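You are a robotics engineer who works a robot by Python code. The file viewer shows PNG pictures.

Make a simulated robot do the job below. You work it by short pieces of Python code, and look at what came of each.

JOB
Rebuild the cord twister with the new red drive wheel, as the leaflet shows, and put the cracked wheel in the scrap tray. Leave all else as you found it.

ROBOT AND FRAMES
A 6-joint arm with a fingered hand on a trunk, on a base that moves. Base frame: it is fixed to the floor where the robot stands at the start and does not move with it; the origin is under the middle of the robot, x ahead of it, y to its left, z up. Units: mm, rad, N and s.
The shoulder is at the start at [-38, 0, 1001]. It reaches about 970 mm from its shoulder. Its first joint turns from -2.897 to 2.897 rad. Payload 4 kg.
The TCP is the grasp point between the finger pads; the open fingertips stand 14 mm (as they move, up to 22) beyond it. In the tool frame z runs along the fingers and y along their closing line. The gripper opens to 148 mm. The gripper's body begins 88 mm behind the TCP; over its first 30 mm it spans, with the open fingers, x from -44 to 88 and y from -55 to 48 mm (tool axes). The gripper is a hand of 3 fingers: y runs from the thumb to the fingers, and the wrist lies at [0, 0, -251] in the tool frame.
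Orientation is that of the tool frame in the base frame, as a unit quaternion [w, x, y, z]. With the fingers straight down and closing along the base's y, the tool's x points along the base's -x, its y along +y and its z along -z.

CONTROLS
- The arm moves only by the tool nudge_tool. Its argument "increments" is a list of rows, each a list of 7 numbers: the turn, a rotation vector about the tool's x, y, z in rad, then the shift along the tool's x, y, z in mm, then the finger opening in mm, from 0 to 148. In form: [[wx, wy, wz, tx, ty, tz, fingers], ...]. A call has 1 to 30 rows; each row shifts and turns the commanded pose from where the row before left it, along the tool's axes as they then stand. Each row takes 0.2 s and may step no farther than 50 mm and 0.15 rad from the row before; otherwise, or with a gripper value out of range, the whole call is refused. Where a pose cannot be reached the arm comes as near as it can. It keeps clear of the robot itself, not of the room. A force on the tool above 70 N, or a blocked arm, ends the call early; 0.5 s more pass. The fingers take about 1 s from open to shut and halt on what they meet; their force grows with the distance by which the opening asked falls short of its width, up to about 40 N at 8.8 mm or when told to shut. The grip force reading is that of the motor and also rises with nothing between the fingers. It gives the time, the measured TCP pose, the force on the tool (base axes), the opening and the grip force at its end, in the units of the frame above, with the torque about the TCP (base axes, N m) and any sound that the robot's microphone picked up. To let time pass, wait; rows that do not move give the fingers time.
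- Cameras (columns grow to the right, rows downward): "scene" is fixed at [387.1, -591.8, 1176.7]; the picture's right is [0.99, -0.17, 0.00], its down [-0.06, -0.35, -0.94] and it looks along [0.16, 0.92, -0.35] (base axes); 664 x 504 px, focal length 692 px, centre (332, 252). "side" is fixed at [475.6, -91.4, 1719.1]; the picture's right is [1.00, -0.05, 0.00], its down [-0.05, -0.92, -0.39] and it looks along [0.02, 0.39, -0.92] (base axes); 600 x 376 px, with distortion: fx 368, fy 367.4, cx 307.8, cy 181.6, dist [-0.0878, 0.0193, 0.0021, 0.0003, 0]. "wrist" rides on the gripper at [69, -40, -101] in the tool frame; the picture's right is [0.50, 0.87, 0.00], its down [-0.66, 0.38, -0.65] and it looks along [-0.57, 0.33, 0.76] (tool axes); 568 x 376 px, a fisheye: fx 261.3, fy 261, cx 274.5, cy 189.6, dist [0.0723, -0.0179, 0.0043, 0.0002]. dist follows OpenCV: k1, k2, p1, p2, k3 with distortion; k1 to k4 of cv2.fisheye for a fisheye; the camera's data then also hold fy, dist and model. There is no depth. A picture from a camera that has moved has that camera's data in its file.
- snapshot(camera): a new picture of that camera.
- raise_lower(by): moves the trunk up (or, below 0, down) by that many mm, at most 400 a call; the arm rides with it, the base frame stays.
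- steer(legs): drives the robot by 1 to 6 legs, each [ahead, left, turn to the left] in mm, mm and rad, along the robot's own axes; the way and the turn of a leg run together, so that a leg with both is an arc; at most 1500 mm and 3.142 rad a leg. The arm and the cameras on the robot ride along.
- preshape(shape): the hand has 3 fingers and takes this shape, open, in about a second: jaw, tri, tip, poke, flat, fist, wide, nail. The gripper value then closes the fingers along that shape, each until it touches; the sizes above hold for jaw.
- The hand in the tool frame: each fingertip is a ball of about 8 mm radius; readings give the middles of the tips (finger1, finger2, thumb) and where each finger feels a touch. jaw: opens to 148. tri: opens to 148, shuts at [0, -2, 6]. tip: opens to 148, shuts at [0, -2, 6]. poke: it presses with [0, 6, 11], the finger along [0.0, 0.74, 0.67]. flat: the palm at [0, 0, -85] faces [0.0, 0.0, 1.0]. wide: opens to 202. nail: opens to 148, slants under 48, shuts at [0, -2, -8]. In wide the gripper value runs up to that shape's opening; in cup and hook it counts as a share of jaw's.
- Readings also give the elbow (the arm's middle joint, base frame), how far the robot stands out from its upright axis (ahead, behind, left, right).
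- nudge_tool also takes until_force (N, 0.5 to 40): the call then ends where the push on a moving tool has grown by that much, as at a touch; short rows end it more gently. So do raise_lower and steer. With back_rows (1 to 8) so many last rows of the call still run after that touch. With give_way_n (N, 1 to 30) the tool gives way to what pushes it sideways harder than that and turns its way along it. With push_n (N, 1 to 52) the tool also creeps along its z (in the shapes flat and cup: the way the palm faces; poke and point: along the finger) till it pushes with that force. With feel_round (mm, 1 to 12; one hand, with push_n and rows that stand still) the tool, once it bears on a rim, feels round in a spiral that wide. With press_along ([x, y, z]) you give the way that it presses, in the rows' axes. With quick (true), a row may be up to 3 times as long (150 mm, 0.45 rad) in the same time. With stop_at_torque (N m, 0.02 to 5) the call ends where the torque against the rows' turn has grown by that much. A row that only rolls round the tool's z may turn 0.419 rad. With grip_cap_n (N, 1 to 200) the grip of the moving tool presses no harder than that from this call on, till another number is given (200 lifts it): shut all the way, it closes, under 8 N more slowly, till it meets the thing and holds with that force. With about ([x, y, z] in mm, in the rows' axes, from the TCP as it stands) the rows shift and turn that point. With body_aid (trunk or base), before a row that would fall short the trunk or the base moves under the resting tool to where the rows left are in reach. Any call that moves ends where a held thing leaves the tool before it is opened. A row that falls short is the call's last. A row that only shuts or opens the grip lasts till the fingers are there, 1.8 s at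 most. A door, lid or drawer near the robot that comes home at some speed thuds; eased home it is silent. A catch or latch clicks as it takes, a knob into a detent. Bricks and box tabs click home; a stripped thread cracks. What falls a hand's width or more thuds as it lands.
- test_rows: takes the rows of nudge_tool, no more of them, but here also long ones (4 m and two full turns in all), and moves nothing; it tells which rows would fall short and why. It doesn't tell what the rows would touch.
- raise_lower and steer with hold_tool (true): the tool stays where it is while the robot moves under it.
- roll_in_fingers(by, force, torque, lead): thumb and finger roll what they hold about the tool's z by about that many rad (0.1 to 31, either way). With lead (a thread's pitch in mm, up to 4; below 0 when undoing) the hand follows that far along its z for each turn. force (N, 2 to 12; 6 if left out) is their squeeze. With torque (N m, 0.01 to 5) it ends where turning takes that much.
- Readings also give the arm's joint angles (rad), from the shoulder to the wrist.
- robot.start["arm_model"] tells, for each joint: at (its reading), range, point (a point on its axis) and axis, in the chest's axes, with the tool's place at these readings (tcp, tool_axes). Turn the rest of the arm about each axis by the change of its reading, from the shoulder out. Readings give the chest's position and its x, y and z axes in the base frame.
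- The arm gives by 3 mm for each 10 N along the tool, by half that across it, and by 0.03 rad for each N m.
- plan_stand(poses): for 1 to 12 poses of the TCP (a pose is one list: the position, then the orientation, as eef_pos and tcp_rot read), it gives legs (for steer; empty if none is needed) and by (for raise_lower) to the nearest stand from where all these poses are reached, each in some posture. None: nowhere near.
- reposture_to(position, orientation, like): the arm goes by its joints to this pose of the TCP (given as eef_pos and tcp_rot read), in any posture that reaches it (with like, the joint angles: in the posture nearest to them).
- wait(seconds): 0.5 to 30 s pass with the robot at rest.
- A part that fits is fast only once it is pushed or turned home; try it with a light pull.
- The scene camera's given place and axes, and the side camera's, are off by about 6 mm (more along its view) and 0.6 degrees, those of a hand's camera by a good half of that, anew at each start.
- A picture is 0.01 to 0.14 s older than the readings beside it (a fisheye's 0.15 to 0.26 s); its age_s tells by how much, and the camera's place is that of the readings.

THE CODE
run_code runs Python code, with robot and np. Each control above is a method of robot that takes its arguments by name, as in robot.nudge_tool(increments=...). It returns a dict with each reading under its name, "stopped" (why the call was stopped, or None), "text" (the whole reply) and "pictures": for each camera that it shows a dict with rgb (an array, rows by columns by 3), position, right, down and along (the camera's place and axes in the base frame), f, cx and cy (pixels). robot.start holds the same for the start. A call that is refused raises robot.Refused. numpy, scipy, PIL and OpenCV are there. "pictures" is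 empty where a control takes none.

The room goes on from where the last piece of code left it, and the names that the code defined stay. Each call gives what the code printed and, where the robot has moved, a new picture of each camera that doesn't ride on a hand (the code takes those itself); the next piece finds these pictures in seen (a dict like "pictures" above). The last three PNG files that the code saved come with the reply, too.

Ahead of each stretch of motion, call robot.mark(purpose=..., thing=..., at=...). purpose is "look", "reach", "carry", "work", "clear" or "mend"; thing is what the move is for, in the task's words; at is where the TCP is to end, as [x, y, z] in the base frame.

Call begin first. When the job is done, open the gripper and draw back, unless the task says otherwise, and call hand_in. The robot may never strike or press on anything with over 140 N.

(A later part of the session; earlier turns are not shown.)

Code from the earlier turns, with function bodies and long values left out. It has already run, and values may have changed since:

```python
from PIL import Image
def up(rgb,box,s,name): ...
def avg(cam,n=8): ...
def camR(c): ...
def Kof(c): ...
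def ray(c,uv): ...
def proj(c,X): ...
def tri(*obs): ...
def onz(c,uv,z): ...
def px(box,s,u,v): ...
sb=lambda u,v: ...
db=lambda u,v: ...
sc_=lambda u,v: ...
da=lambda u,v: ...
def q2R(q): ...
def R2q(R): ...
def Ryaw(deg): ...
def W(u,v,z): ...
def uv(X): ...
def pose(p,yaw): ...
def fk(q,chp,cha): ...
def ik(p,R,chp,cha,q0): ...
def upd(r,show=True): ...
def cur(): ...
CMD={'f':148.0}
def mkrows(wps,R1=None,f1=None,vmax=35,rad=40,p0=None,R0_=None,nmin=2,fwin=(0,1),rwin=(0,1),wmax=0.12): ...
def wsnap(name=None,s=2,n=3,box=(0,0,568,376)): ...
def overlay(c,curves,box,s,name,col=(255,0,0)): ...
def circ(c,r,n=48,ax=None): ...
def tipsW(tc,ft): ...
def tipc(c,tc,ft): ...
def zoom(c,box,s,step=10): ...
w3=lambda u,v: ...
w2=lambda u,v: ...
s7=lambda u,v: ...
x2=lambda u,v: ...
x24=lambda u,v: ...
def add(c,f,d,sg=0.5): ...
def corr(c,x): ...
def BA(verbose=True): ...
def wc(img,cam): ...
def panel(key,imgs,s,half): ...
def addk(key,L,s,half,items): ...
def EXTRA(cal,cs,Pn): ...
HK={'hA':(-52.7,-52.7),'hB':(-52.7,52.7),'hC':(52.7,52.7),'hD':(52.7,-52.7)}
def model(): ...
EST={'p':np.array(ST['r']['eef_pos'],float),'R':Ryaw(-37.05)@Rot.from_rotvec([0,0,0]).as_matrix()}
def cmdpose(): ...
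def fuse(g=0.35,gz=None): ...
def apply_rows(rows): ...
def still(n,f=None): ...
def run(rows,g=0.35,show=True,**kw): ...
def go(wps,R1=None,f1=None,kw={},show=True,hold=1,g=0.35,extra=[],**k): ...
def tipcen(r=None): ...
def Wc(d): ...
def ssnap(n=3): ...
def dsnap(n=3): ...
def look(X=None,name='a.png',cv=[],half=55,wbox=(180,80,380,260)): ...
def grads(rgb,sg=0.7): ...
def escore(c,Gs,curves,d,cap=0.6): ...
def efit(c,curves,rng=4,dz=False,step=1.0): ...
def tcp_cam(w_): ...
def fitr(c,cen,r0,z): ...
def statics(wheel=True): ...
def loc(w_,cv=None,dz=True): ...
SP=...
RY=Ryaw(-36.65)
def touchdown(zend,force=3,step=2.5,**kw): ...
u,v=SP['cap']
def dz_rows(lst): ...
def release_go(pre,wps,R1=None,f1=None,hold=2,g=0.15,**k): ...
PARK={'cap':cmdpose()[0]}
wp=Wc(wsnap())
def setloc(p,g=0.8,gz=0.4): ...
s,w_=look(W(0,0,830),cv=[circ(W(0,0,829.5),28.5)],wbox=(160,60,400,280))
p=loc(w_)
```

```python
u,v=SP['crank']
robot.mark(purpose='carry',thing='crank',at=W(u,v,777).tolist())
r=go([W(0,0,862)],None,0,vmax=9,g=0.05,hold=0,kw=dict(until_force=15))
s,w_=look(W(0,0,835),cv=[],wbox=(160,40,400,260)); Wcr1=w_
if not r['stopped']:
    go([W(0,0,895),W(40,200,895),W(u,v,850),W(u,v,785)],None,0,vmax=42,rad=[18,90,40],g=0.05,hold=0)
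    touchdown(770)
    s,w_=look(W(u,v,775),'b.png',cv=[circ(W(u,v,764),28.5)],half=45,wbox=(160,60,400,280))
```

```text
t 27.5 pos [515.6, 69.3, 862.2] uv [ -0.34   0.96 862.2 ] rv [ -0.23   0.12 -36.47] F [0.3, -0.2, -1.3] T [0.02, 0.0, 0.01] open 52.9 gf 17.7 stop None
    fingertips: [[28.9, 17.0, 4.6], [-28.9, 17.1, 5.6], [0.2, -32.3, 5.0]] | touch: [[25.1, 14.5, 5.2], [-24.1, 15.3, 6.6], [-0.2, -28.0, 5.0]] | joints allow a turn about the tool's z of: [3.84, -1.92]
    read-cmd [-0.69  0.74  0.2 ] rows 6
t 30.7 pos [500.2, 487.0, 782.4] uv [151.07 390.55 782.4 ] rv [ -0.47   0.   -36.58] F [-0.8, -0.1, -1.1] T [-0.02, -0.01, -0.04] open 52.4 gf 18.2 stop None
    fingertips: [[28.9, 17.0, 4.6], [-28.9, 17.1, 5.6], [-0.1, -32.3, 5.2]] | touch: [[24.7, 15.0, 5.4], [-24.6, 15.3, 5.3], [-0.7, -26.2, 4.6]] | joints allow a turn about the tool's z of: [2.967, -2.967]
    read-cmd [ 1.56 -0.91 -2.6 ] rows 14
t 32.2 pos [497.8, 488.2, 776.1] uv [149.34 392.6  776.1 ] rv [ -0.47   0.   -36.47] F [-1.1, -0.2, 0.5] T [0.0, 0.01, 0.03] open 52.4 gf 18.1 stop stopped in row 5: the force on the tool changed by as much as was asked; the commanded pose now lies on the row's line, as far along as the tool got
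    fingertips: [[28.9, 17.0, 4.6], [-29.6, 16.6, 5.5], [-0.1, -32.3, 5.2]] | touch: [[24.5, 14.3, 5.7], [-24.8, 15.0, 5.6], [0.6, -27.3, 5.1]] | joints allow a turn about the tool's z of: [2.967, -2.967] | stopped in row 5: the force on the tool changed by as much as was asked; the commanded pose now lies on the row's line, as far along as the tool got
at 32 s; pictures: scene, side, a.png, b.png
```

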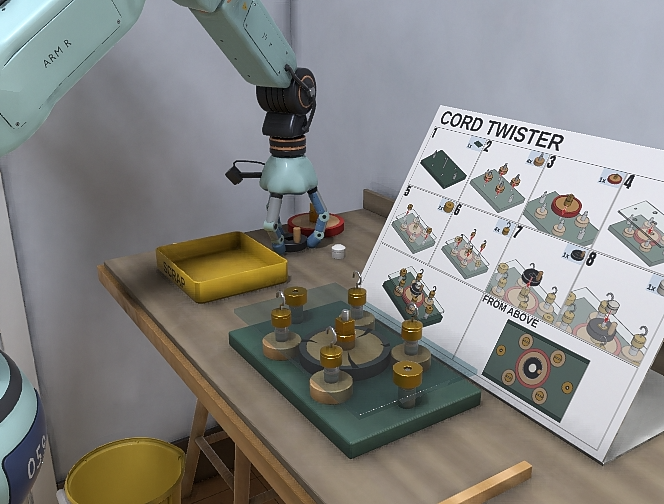

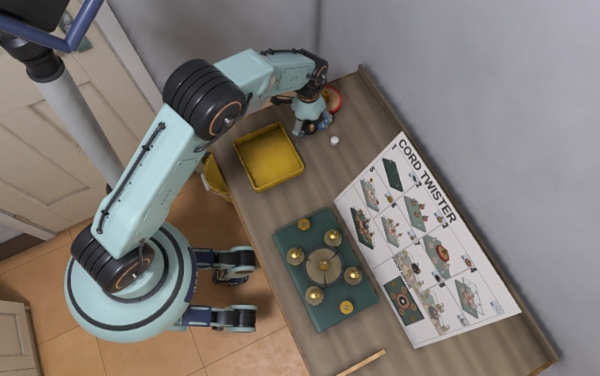

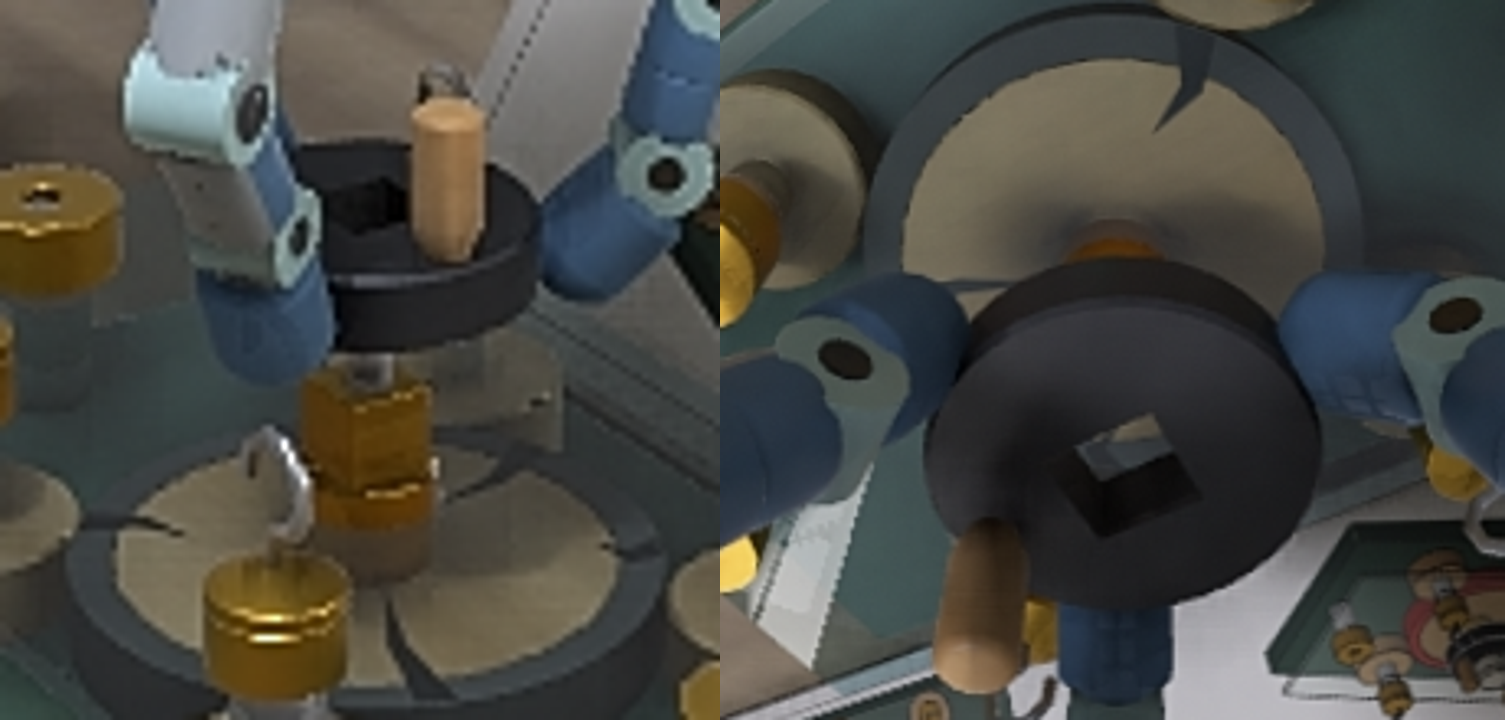

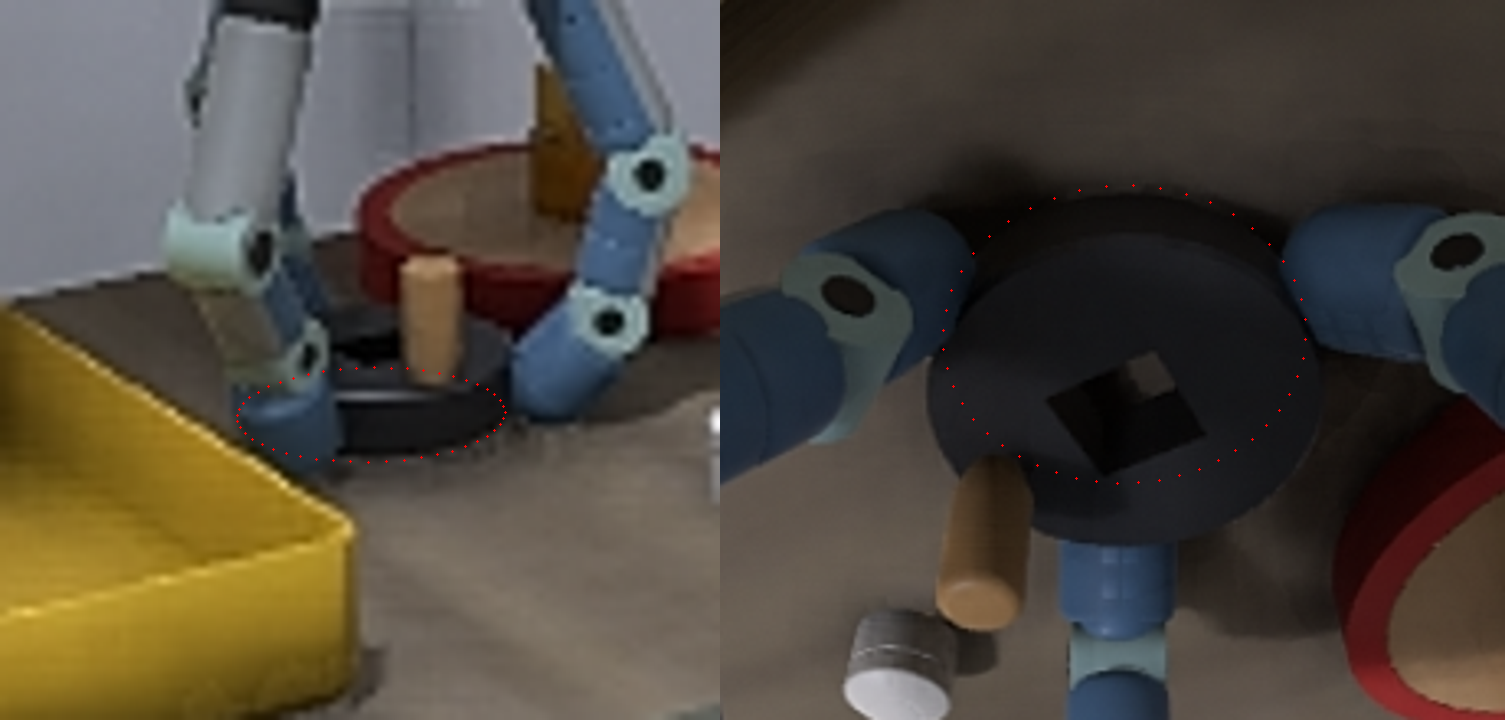

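```python
PARK['crank']=cmdpose()[0]
robot.mark(purpose='clear',thing='crank',at=W(u,v,822).tolist())
release_go([(0.7,57),(1,67),(1,68)],[W(u,v,822)],None,68,hold=0,vmax=22,g=0.05)
Wcrp=Wc(wsnap('b.png',2))
hu,hv=HK['hC']
robot.mark(purpose='reach',thing='hook',at=W(hu,hv,830.5).tolist())
go([W(u-12,v-25,870),W(70,200,897),W(hu,hv,897),W(hu,hv,830.5)],RY,40,vmax=38,rad=[30,80,22],g=0.05,hold=2,fwin=(0,.5))
s,w_=look(W(hu,hv,830),cv=[circ(W(hu,hv,832),11.3)],half=40); p=loc(w_)
```

```text
t 33.9 pos [499.8, 488.1, 824.6] uv [151.14 391.72 824.6 ] rv [ -0.35   0.12 -36.47] F [-0.3, 0.3, -0.7] T [-0.02, -0.03, -0.03] open 68.5 gf 0.1 stop None
    fingertips: [[35.9, 21.1, 5.8], [-35.5, 21.1, 6.1], [-0.1, -42.0, 5.0]] | joints allow a turn about the tool's z of: [2.967, -2.967]
    read-cmd [1.16 0.19 2.6 ] rows 5
t 37.1 pos [543.5, 138.2, 831.6] uv [ 52.58  53.16 831.6 ] rv [ -0.35   0.12 -36.47] F [0.6, 0.3, 0.2] T [0.02, -0.04, -0.03] open 39.0 gf 0.0 stop None
    mean force: [-0.32, -0.01, -0.57] | fingertips: [[23.9, 13.6, 6.2], [-24.3, 13.7, 5.4], [-0.1, -28.1, 5.8]] | joints allow a turn about the tool's z of: [3.665, -2.269]
    read-cmd [-0.29  0.37  1.1 ] rows 16
   loc [ 52.79  52.48 831.8 ] score 0.57 read [ 52.58  53.16 831.6 ] cam [ 54.16  53.3  831.08] cmd [ 52.69  52.72 830.55]
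at 37 s; pictures: scene, side, b.png, a.png
```

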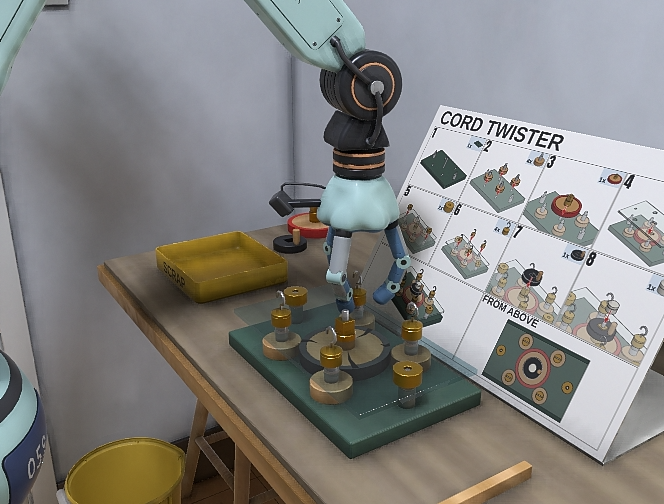

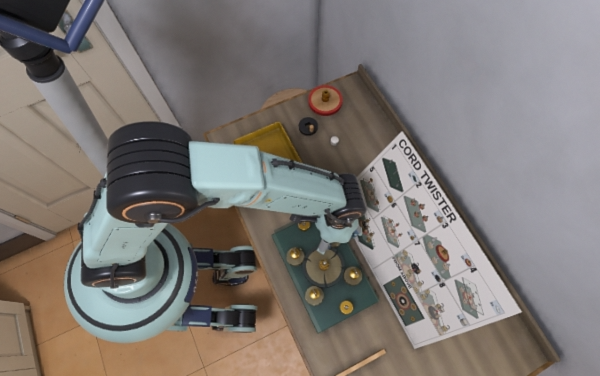

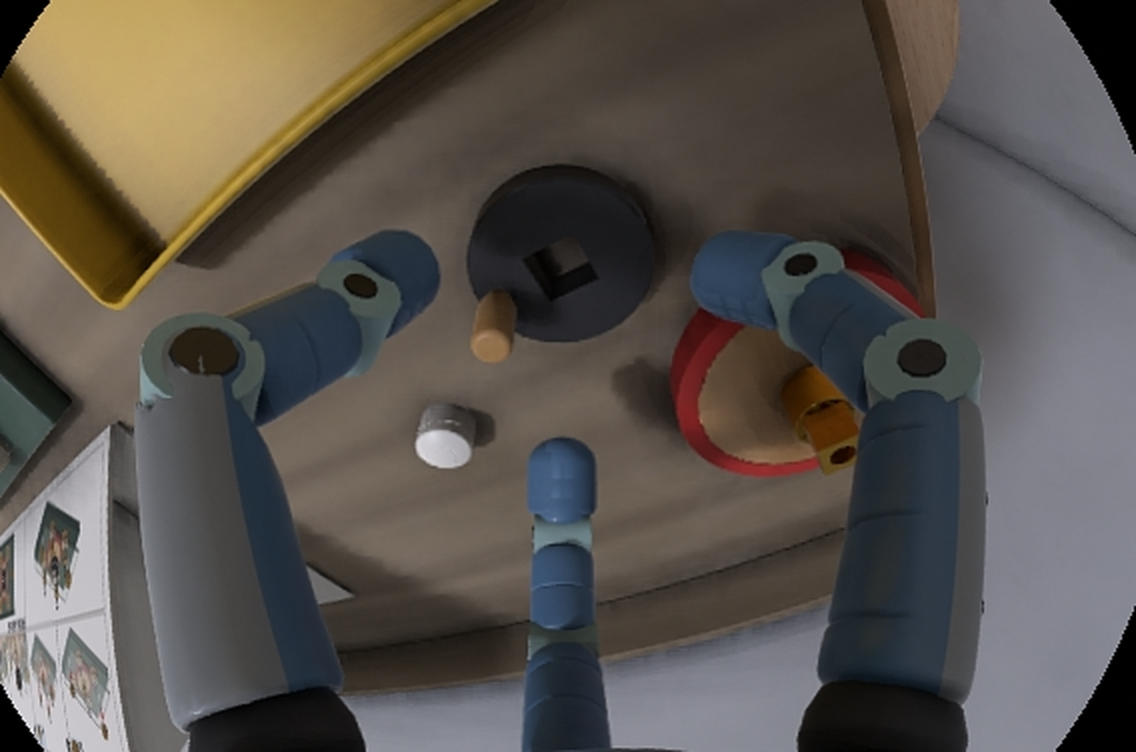

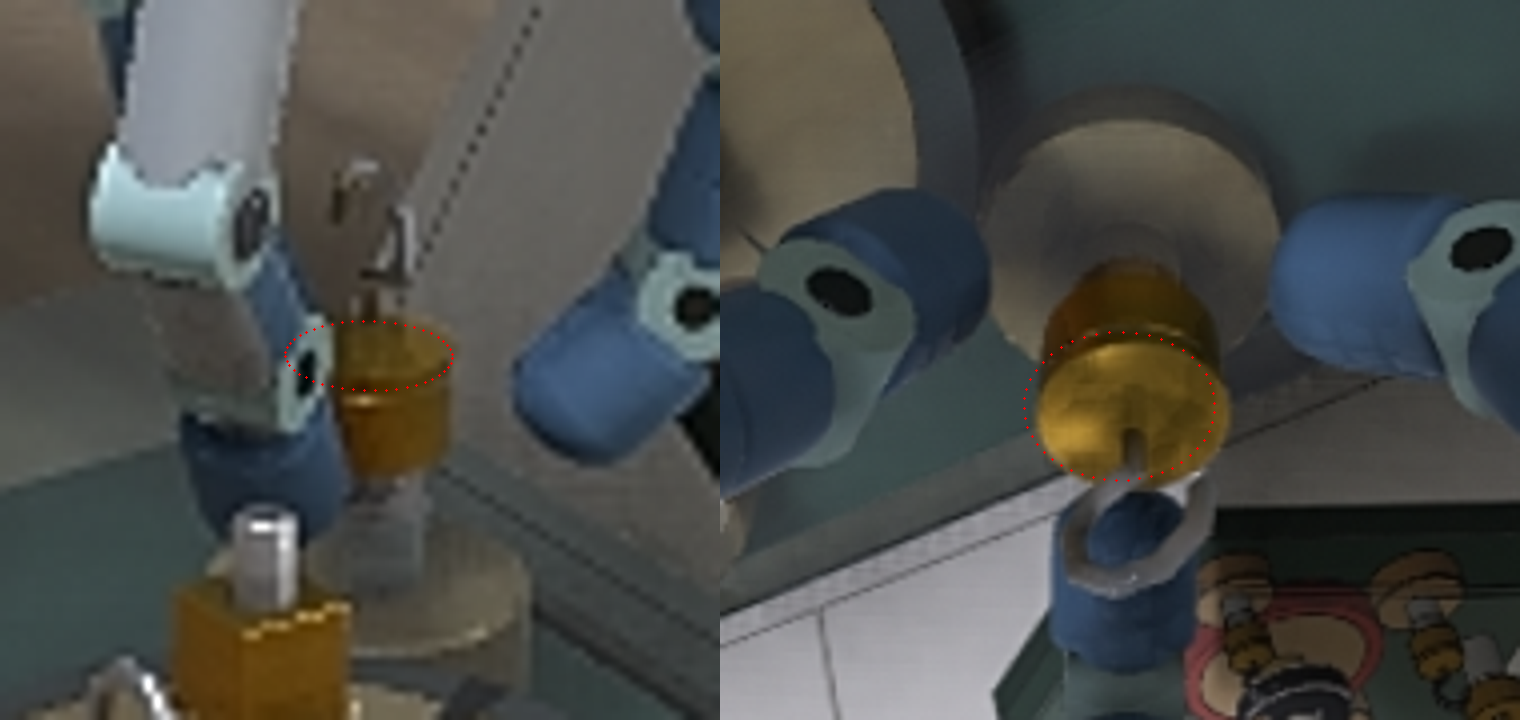

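```python
run(still(3,0),g=0.05,grip_cap_n=18); print(tipcen())
s,wg=look(W(hu,hv,830),'a.png',half=40); GR={'hC':(wg,cmdpose()[0])}
robot.mark(purpose='work',thing='hook',at=W(hu,hv,862).tolist())
r=go([W(hu,hv,862)],None,0,vmax=5,g=0.05,hold=0,kw=dict(until_force=22))
s,w_=look(W(hu,hv,835),'b.png',half=40,wbox=(180,60,380,260))
```

```text
t 38.9 pos [543.2, 138.0, 831.3] uv [ 52.23  53.09 831.3 ] rv [ -0.35   0.12 -36.47] F [-1.1, -1.0, -0.1] T [-0.07, 0.03, -0.03] open 18.3 gf 18.3 stop None
    mean force: [-0.33, -0.51, 0.14] | fingertips: [[14.7, 9.0, 4.7], [-15.1, 9.1, 4.9], [0.3, -13.6, 5.0]] | touch: [[9.8, 7.1, 5.0], [-9.6, 7.1, 5.2], [-0.4, -8.9, 5.0]] | joints allow a turn about the tool's z of: [3.665, -2.269]
    read-cmd [-0.58  0.15  0.75] rows 3
(array([-0.22,  2.62, 16.23]), array([ 54.57,  54.2 , 826.42]))
t 40.8 pos [542.5, 136.8, 862.8] uv [ 51.11  52.27 862.8 ] rv [ -0.35   0.   -36.47] F [-0.9, 0.1, -0.7] T [-0.01, 0.01, 0.0] open 18.2 gf 17.8 stop None
    fingertips: [[14.7, 9.0, 4.7], [-15.1, 9.1, 4.9], [0.3, -13.6, 5.0]] | touch: [[10.1, 6.5, 4.8], [-9.9, 7.1, 5.3], [0.0, -9.0, 5.0]] | joints allow a turn about the tool's z of: [3.665, -2.269] | heard: pop
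    read-cmd [-1.29 -1.03  0.8 ] rows 8
at 41 s; pictures: scene, side, a.png, b.png
```

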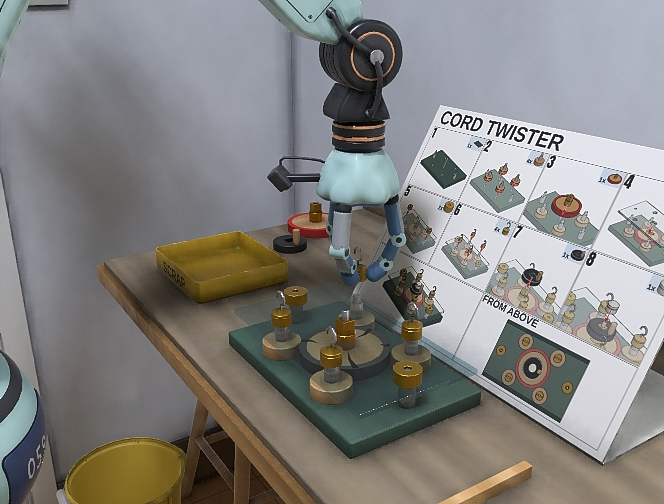

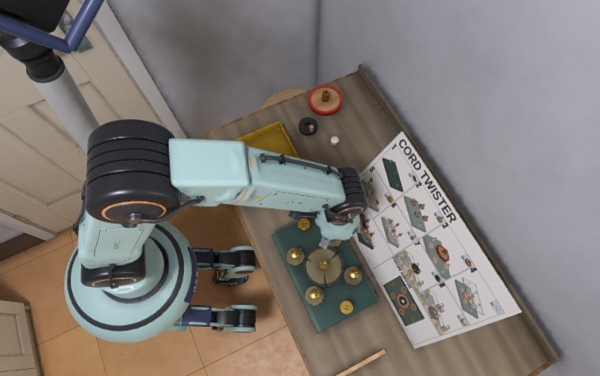

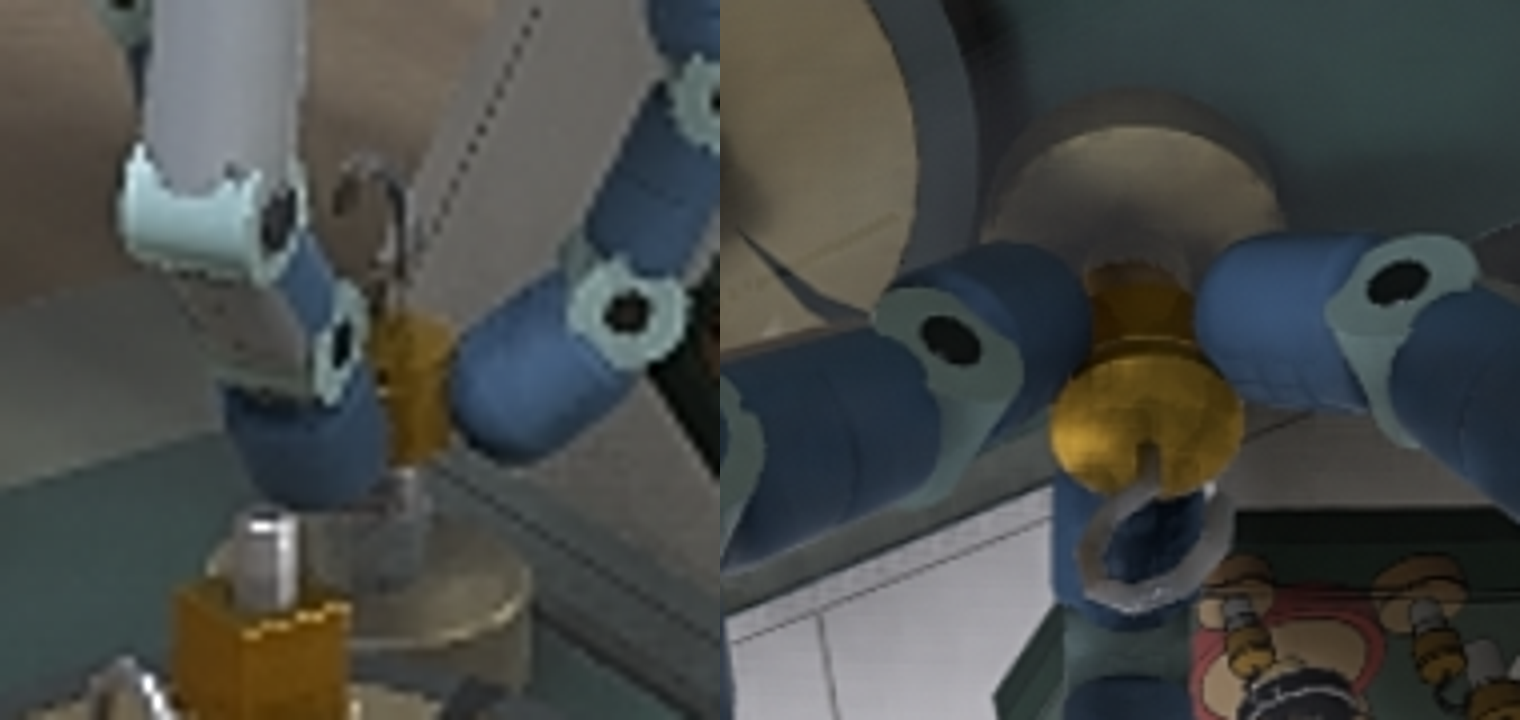

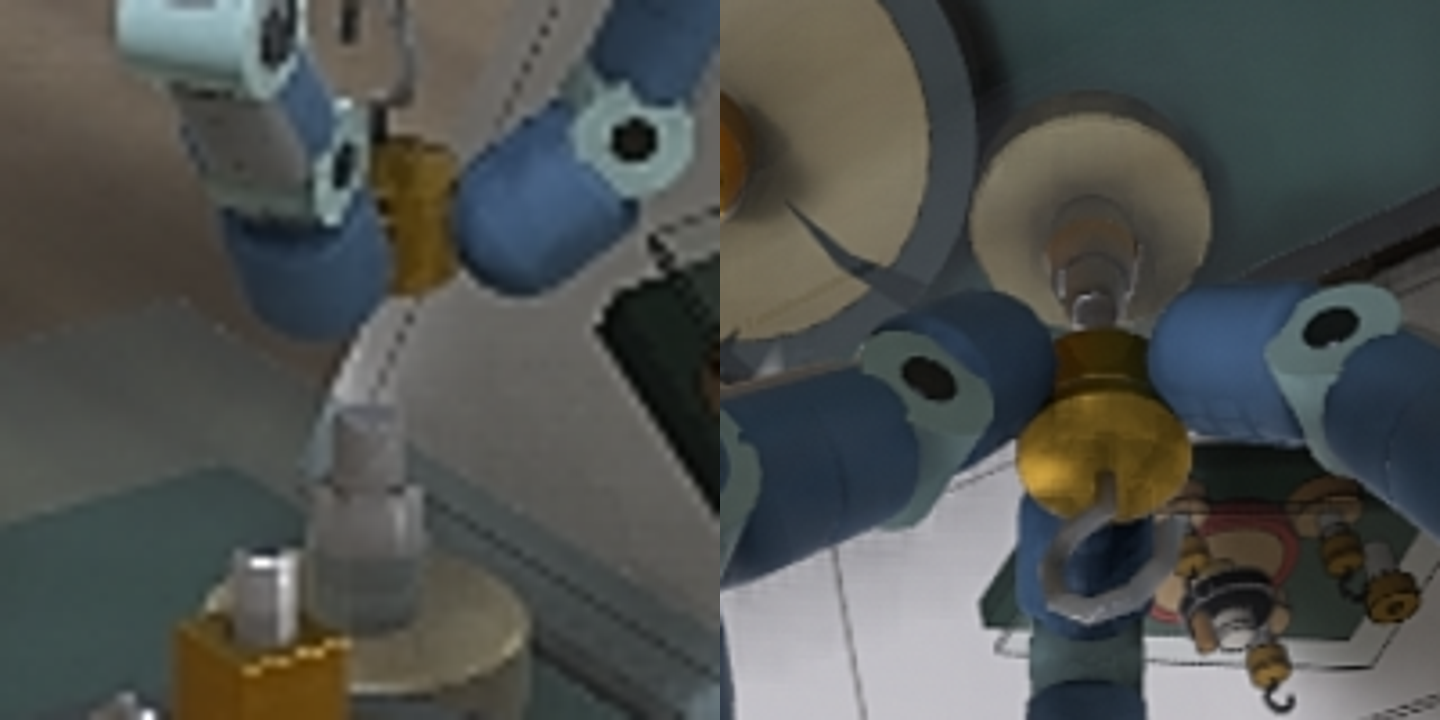

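```python
PV={}
def park(key,thing,via,zc=892,z1=784,z2=769):
    u,v=SP[key]; p=uv(cmdpose()[0])
    robot.mark(purpose='carry',thing=thing,at=W(u,v,776).tolist())
    wps=[W(p[0],p[1],zc)]+[W(a,b,zc) for a,b in via]+[W(u,v,min(zc,860)),W(u,v,z1)]
    go(wps,None,0,vmax=40,rad=[18]+[80]*len(via)+[35],g=0.05,hold=0)
    r=touchdown(z2); PARK[key]=cmdpose()[0]
    return r
def leave(key,thing,fo=40,zup=826):
    u,v=SP[key]
    robot.mark(purpose='clear',thing=thing,at=W(u,v,zup).tolist())
    release_go([(0.6,fo-17),(0.9,fo-6),(1,fo)],[W(u,v,zup)],None,fo,hold=0,vmax=22,g=0.05)
    PV[key]=Wc(wsnap())
def reach(uvz,thing,via,fo=40,zc=897,R=None):
    p=uv(cmdpose()[0]); robot.mark(purpose='reach',thing=thing,at=W(*uvz).tolist())
    go([W(p[0],p[1],zc-25)]+[W(a,b,zc) for a,b in via]+[W(uvz[0],uvz[1],zc),W(*uvz)],RY if R is None else R,fo,vmax=38,rad=[35]+[80]*len(via)+[22],g=0.05,hold=1,fwin=(0,.5))
def two(a,b,name,wbox=(180,60,380,260)):
    A=zoom(a,wbox,3.5);B_=zoom(b,wbox,3.5); im=Image.new('RGB',(A.width*2,A.height)); im.paste(A,(0,0)); im.paste(B_,(A.width,0)); im.save(name)
r=park('hC','hook',[(70,205)])
wd=Wc(wsnap())
if r['stopped']:
    leave('hC','hook'); two(wd,PV['hC'],'b.png')
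    hu,hv=HK['hD']; reach((hu,hv,830),'hook',[(70,200)])
    s,w_=look(W(hu,hv,830),cv=[circ(W(hu,hv,832),11.3)],half=40); p=loc(w_)
```

```text
t 43.4 pos [595.9, 378.3, 780.7] uv [195.85 252.82 780.7 ] rv [ -0.35   0.12 -36.47] F [0.1, -0.1, -1.1] T [-0.03, 0.0, -0.01] open 18.1 gf 18.1 stop None
    fingertips: [[14.7, 9.0, 4.7], [-15.1, 9.1, 4.9], [0.3, -13.6, 5.0]] | touch: [[10.1, 7.0, 4.8], [-10.1, 6.9, 5.0], [0.3, -8.7, 5.3]] | joints allow a turn about the tool's z of: [3.316, -2.618]
    read-cmd [-1.38  0.3  -3.3 ] rows 11
t 44.9 pos [596.5, 378.3, 776.8] uv [196.4  252.59 776.8 ] rv [ -0.35   0.12 -36.47] F [0.0, 0.2, 1.6] T [-0.03, 0.03, 0.0] open 18.1 gf 18.7 stop stopped in row 5: the force on the tool changed by as much as was asked; the commanded pose now lies on the row's line, as far along as the tool got
    fingertips: [[14.7, 9.0, 4.7], [-15.1, 9.1, 4.9], [0.3, -13.6, 5.0]] | touch: [[9.9, 6.9, 4.9], [-10.6, 7.1, 4.5], [0.5, -9.0, 5.5]] | joints allow a turn about the tool's z of: [3.316, -2.618] | stopped in row 5: the force on the tool changed by as much as was asked; the commanded pose now lies on the row's line, as far along as the tool got
t 47.4 pos [598.0, 378.3, 825.7] uv [197.78 251.99 825.7 ] rv [ -0.35   0.12 -36.47] F [0.5, -0.2, 0.7] T [0.0, -0.01, 0.04] open 41.3 gf 0.1 stop None
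    fingertips: [[24.0, 14.4, 5.7], [-24.1, 13.2, 5.3], [0.4, -28.4, 5.9]] | joints allow a turn about the tool's z of: [3.316, -2.618]
    read-cmd [ 0.72  0.3  -0.3 ] rows 7
t 51.0 pos [585.2, 39.1, 829.7] uv [ 51.59 -54.36 829.7 ] rv [ -0.12  -0.12 -36.36] F [0.1, -0.1, -0.2] T [-0.03, 0.02, 0.0] open 41.3 gf 0.1 stop None
    fingertips: [[24.0, 14.4, 5.7], [-24.1, 13.2, 5.3], [0.4, -28.4, 5.9]] | joints allow a turn about the tool's z of: [4.014, -1.92]
    read-cmd [-0.37 -1.96 -0.3 ] rows 16
   loc [ 53.12 -53.29 829.13] score 0.42 read [ 51.59 -54.36 829.7 ] cam [ 51.69 -53.85 829.25] cmd [ 52.64 -52.78 829.98]
at 51 s; pictures: scene, side, b.png, a.png
```

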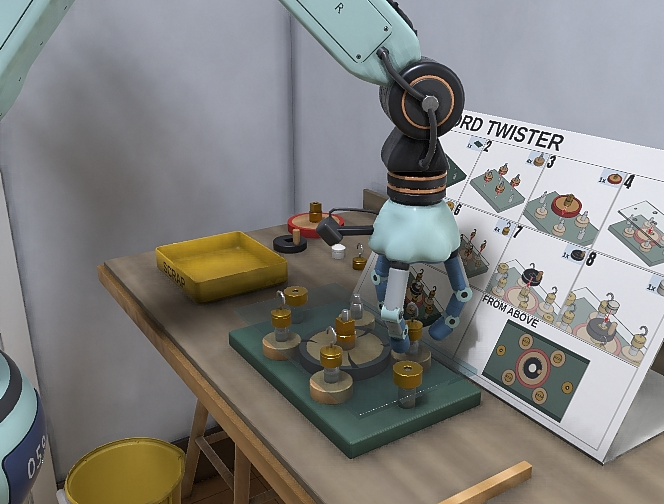

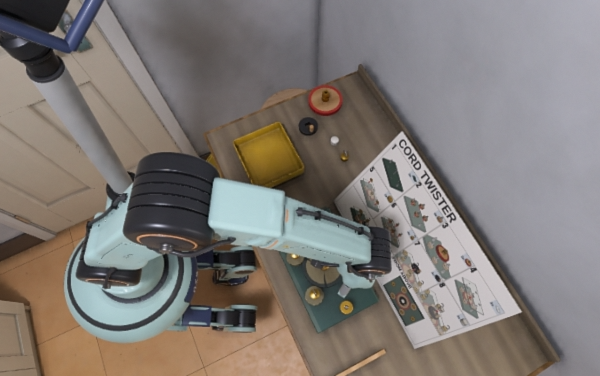

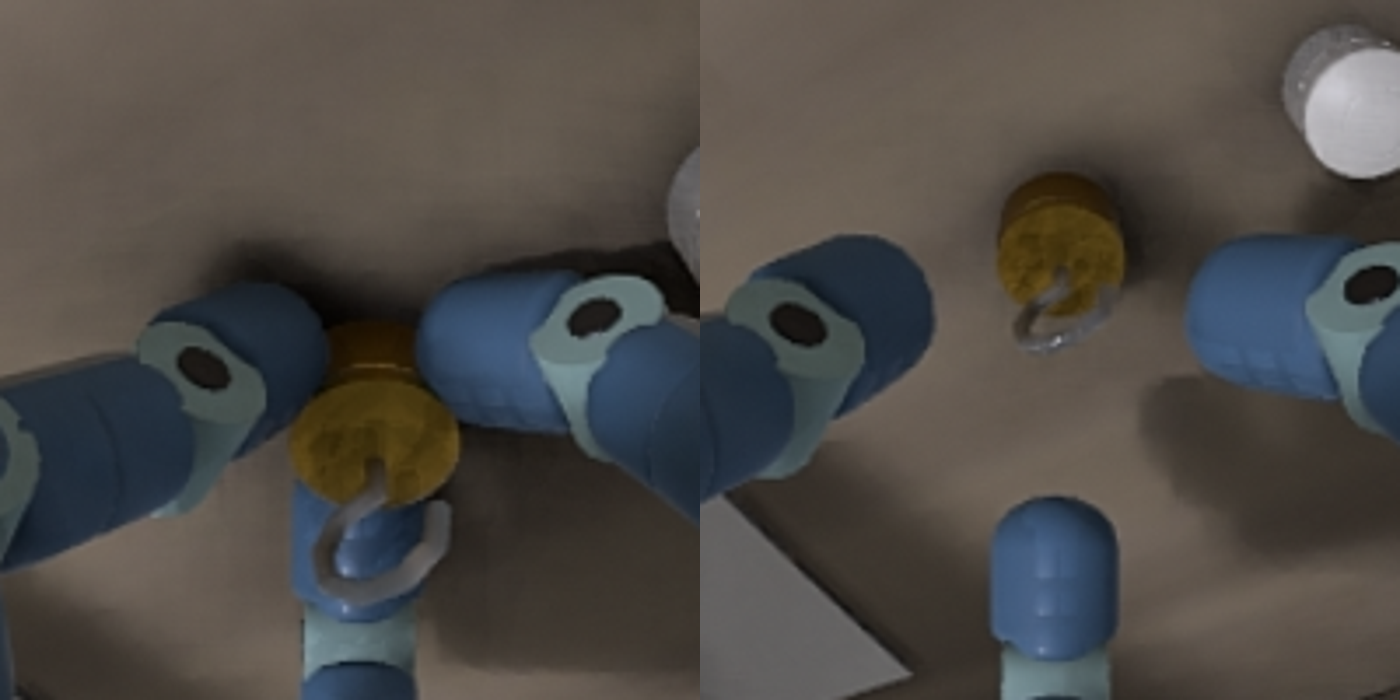

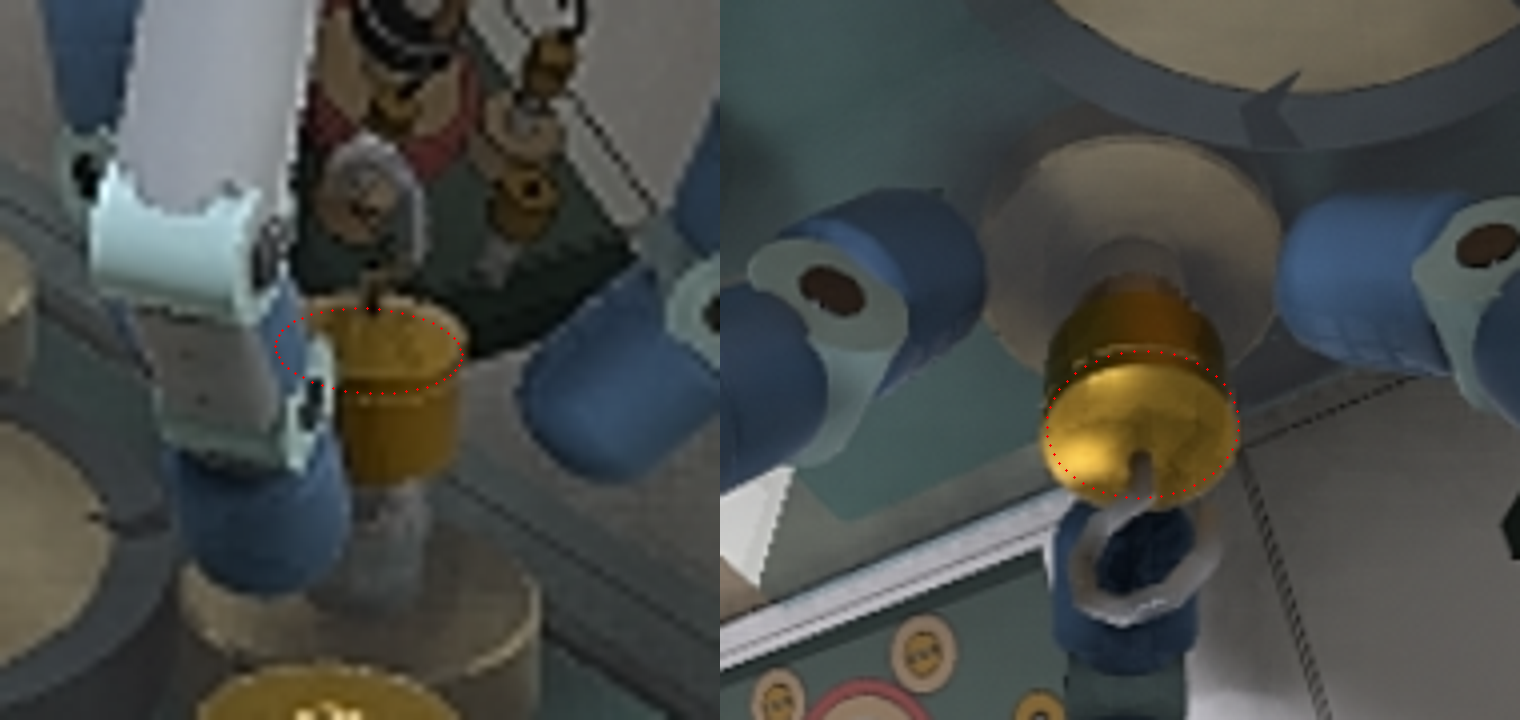

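```python
def pull(key,thing,zup,cap=18):
    p=uv(cmdpose()[0])
    run(still(2,0),g=0.05,grip_cap_n=cap,show=False); GR[key]=(Wc(wsnap()),cmdpose()[0])
    robot.mark(purpose='work',thing=thing,at=W(p[0],p[1],zup).tolist())
    r=go([W(p[0],p[1],zup)],None,0,vmax=6,g=0.05,hold=0,kw=dict(until_force=22))
    ok=(not r['stopped']) and r['gripper_force']>10 and r['opening']>12 and r['wrist_force'][2]>-3
    return ok
ok=pull('hD','hook',855); s,w_=look(W(hu,hv,830),'c.png',half=40,wbox=(180,60,380,260))
if ok:
    r=park('hD','hook',[(60,200)],z1=785); wd=Wc(wsnap())
    if r['stopped']:
        leave('hD','hook'); two(wd,PV['hD'],'b.png')
        hu,hv=HK['hB']; reach((hu,hv,830.5),'hook',[])
        s,w_=look(W(hu,hv,830),cv=[circ(W(hu,hv,832),11.3)],half=40); p=loc(w_)
```

```text
t 54.3 pos [585.6, 41.5, 856.2] uv [ 52.91 -52.31 856.2 ] rv [ -0.12  -0.12 -36.36] F [0.5, 0.4, -0.5] T [0.0, 0.0, 0.01] open 19.5 gf 12.9 stop None
    fingertips: [[14.3, 7.2, 5.2], [-15.0, 7.9, 5.1], [0.0, -15.5, 4.7]] | touch: [[10.0, 6.1, 5.5], [-10.5, 5.5, 5.2], [0.0, -9.4, 5.6]] | joints allow a turn about the tool's z of: [4.014, -1.92] | heard: pop
    read-cmd [0.05 0.54 1.2 ] rows 6
t 57.5 pos [517.9, 408.1, 784.6] uv [136.05 311.1  784.6 ] rv [ -0.12  -0.12 -36.36] F [0.5, 0.2, -0.4] T [-0.01, -0.02, 0.04] open 19.1 gf 12.4 stop None
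    fingertips: [[14.3, 7.2, 5.2], [-15.0, 8.9, 5.2], [0.0, -15.5, 4.7]] | touch: [[9.8, 6.1, 5.2], [-11.2, 7.2, 5.0], [0.6, -9.8, 5.2]] | joints allow a turn about the tool's z of: [3.142, -2.793]
    read-cmd [-0.91 -0.29 -0.4 ] rows 14
t 59.2 pos [518.7, 407.8, 777.5] uv [136.67 310.5  777.5 ] rv [ -0.12  -0.12 -36.36] F [-1.0, -0.1, 0.7] T [0.0, 0.01, -0.01] open 19.4 gf 14.8 stop stopped in row 6: the force on the tool changed by as much as was asked; the commanded pose now lies on the row's line, as far along as the tool got
    fingertips: [[14.3, 7.2, 5.2], [-15.0, 8.9, 5.2], [0.0, -15.5, 4.7]] | touch: [[9.5, 7.0, 5.2], [-11.7, 6.6, 5.8], [0.1, -9.7, 5.8]] | joints allow a turn about the tool's z of: [3.142, -2.793] | stopped in row 6: the force on the tool changed by as much as was asked; the commanded pose now lies on the row's line, as far along as the tool got
t 61.4 pos [518.0, 408.4, 825.8] uv [136.26 311.33 825.8 ] rv [  0.12  -0.12 -36.47] F [0.0, 0.5, -0.3] T [0.02, -0.01, -0.01] open 40.6 gf 0.0 stop None
    fingertips: [[23.8, 14.4, 6.1], [-23.2, 13.7, 6.3], [-0.1, -28.2, 5.7]] | joints allow a turn about the tool's z of: [3.142, -2.793]
    read-cmd [-0.81  0.01 -0.2 ] rows 7
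t 64.5 pos [443.9, 95.2, 834.0] uv [-55.91  53.15 834.  ] rv [  0.    -0.12 -36.36] F [0.5, -1.0, 0.2] T [0.04, -0.03, -0.02] open 40.6 gf 0.1 stop None
    fingertips: [[23.8, 14.4, 6.1], [-23.2, 13.7, 6.3], [-0.1, -28.2, 5.7]] | joints allow a turn about the tool's z of: [3.84, -2.094]
    read-cmd [-3.12 -0.85  3.5 ] rows 14
   loc [-53.16  52.53 831.5 ] score 0.7 read [-55.91  53.15 834.  ] cam [-54.92  53.23 832.02] cmd [-52.86  52.72 830.67]
at 65 s; pictures: scene, side, c.png, b.png, a.png
```

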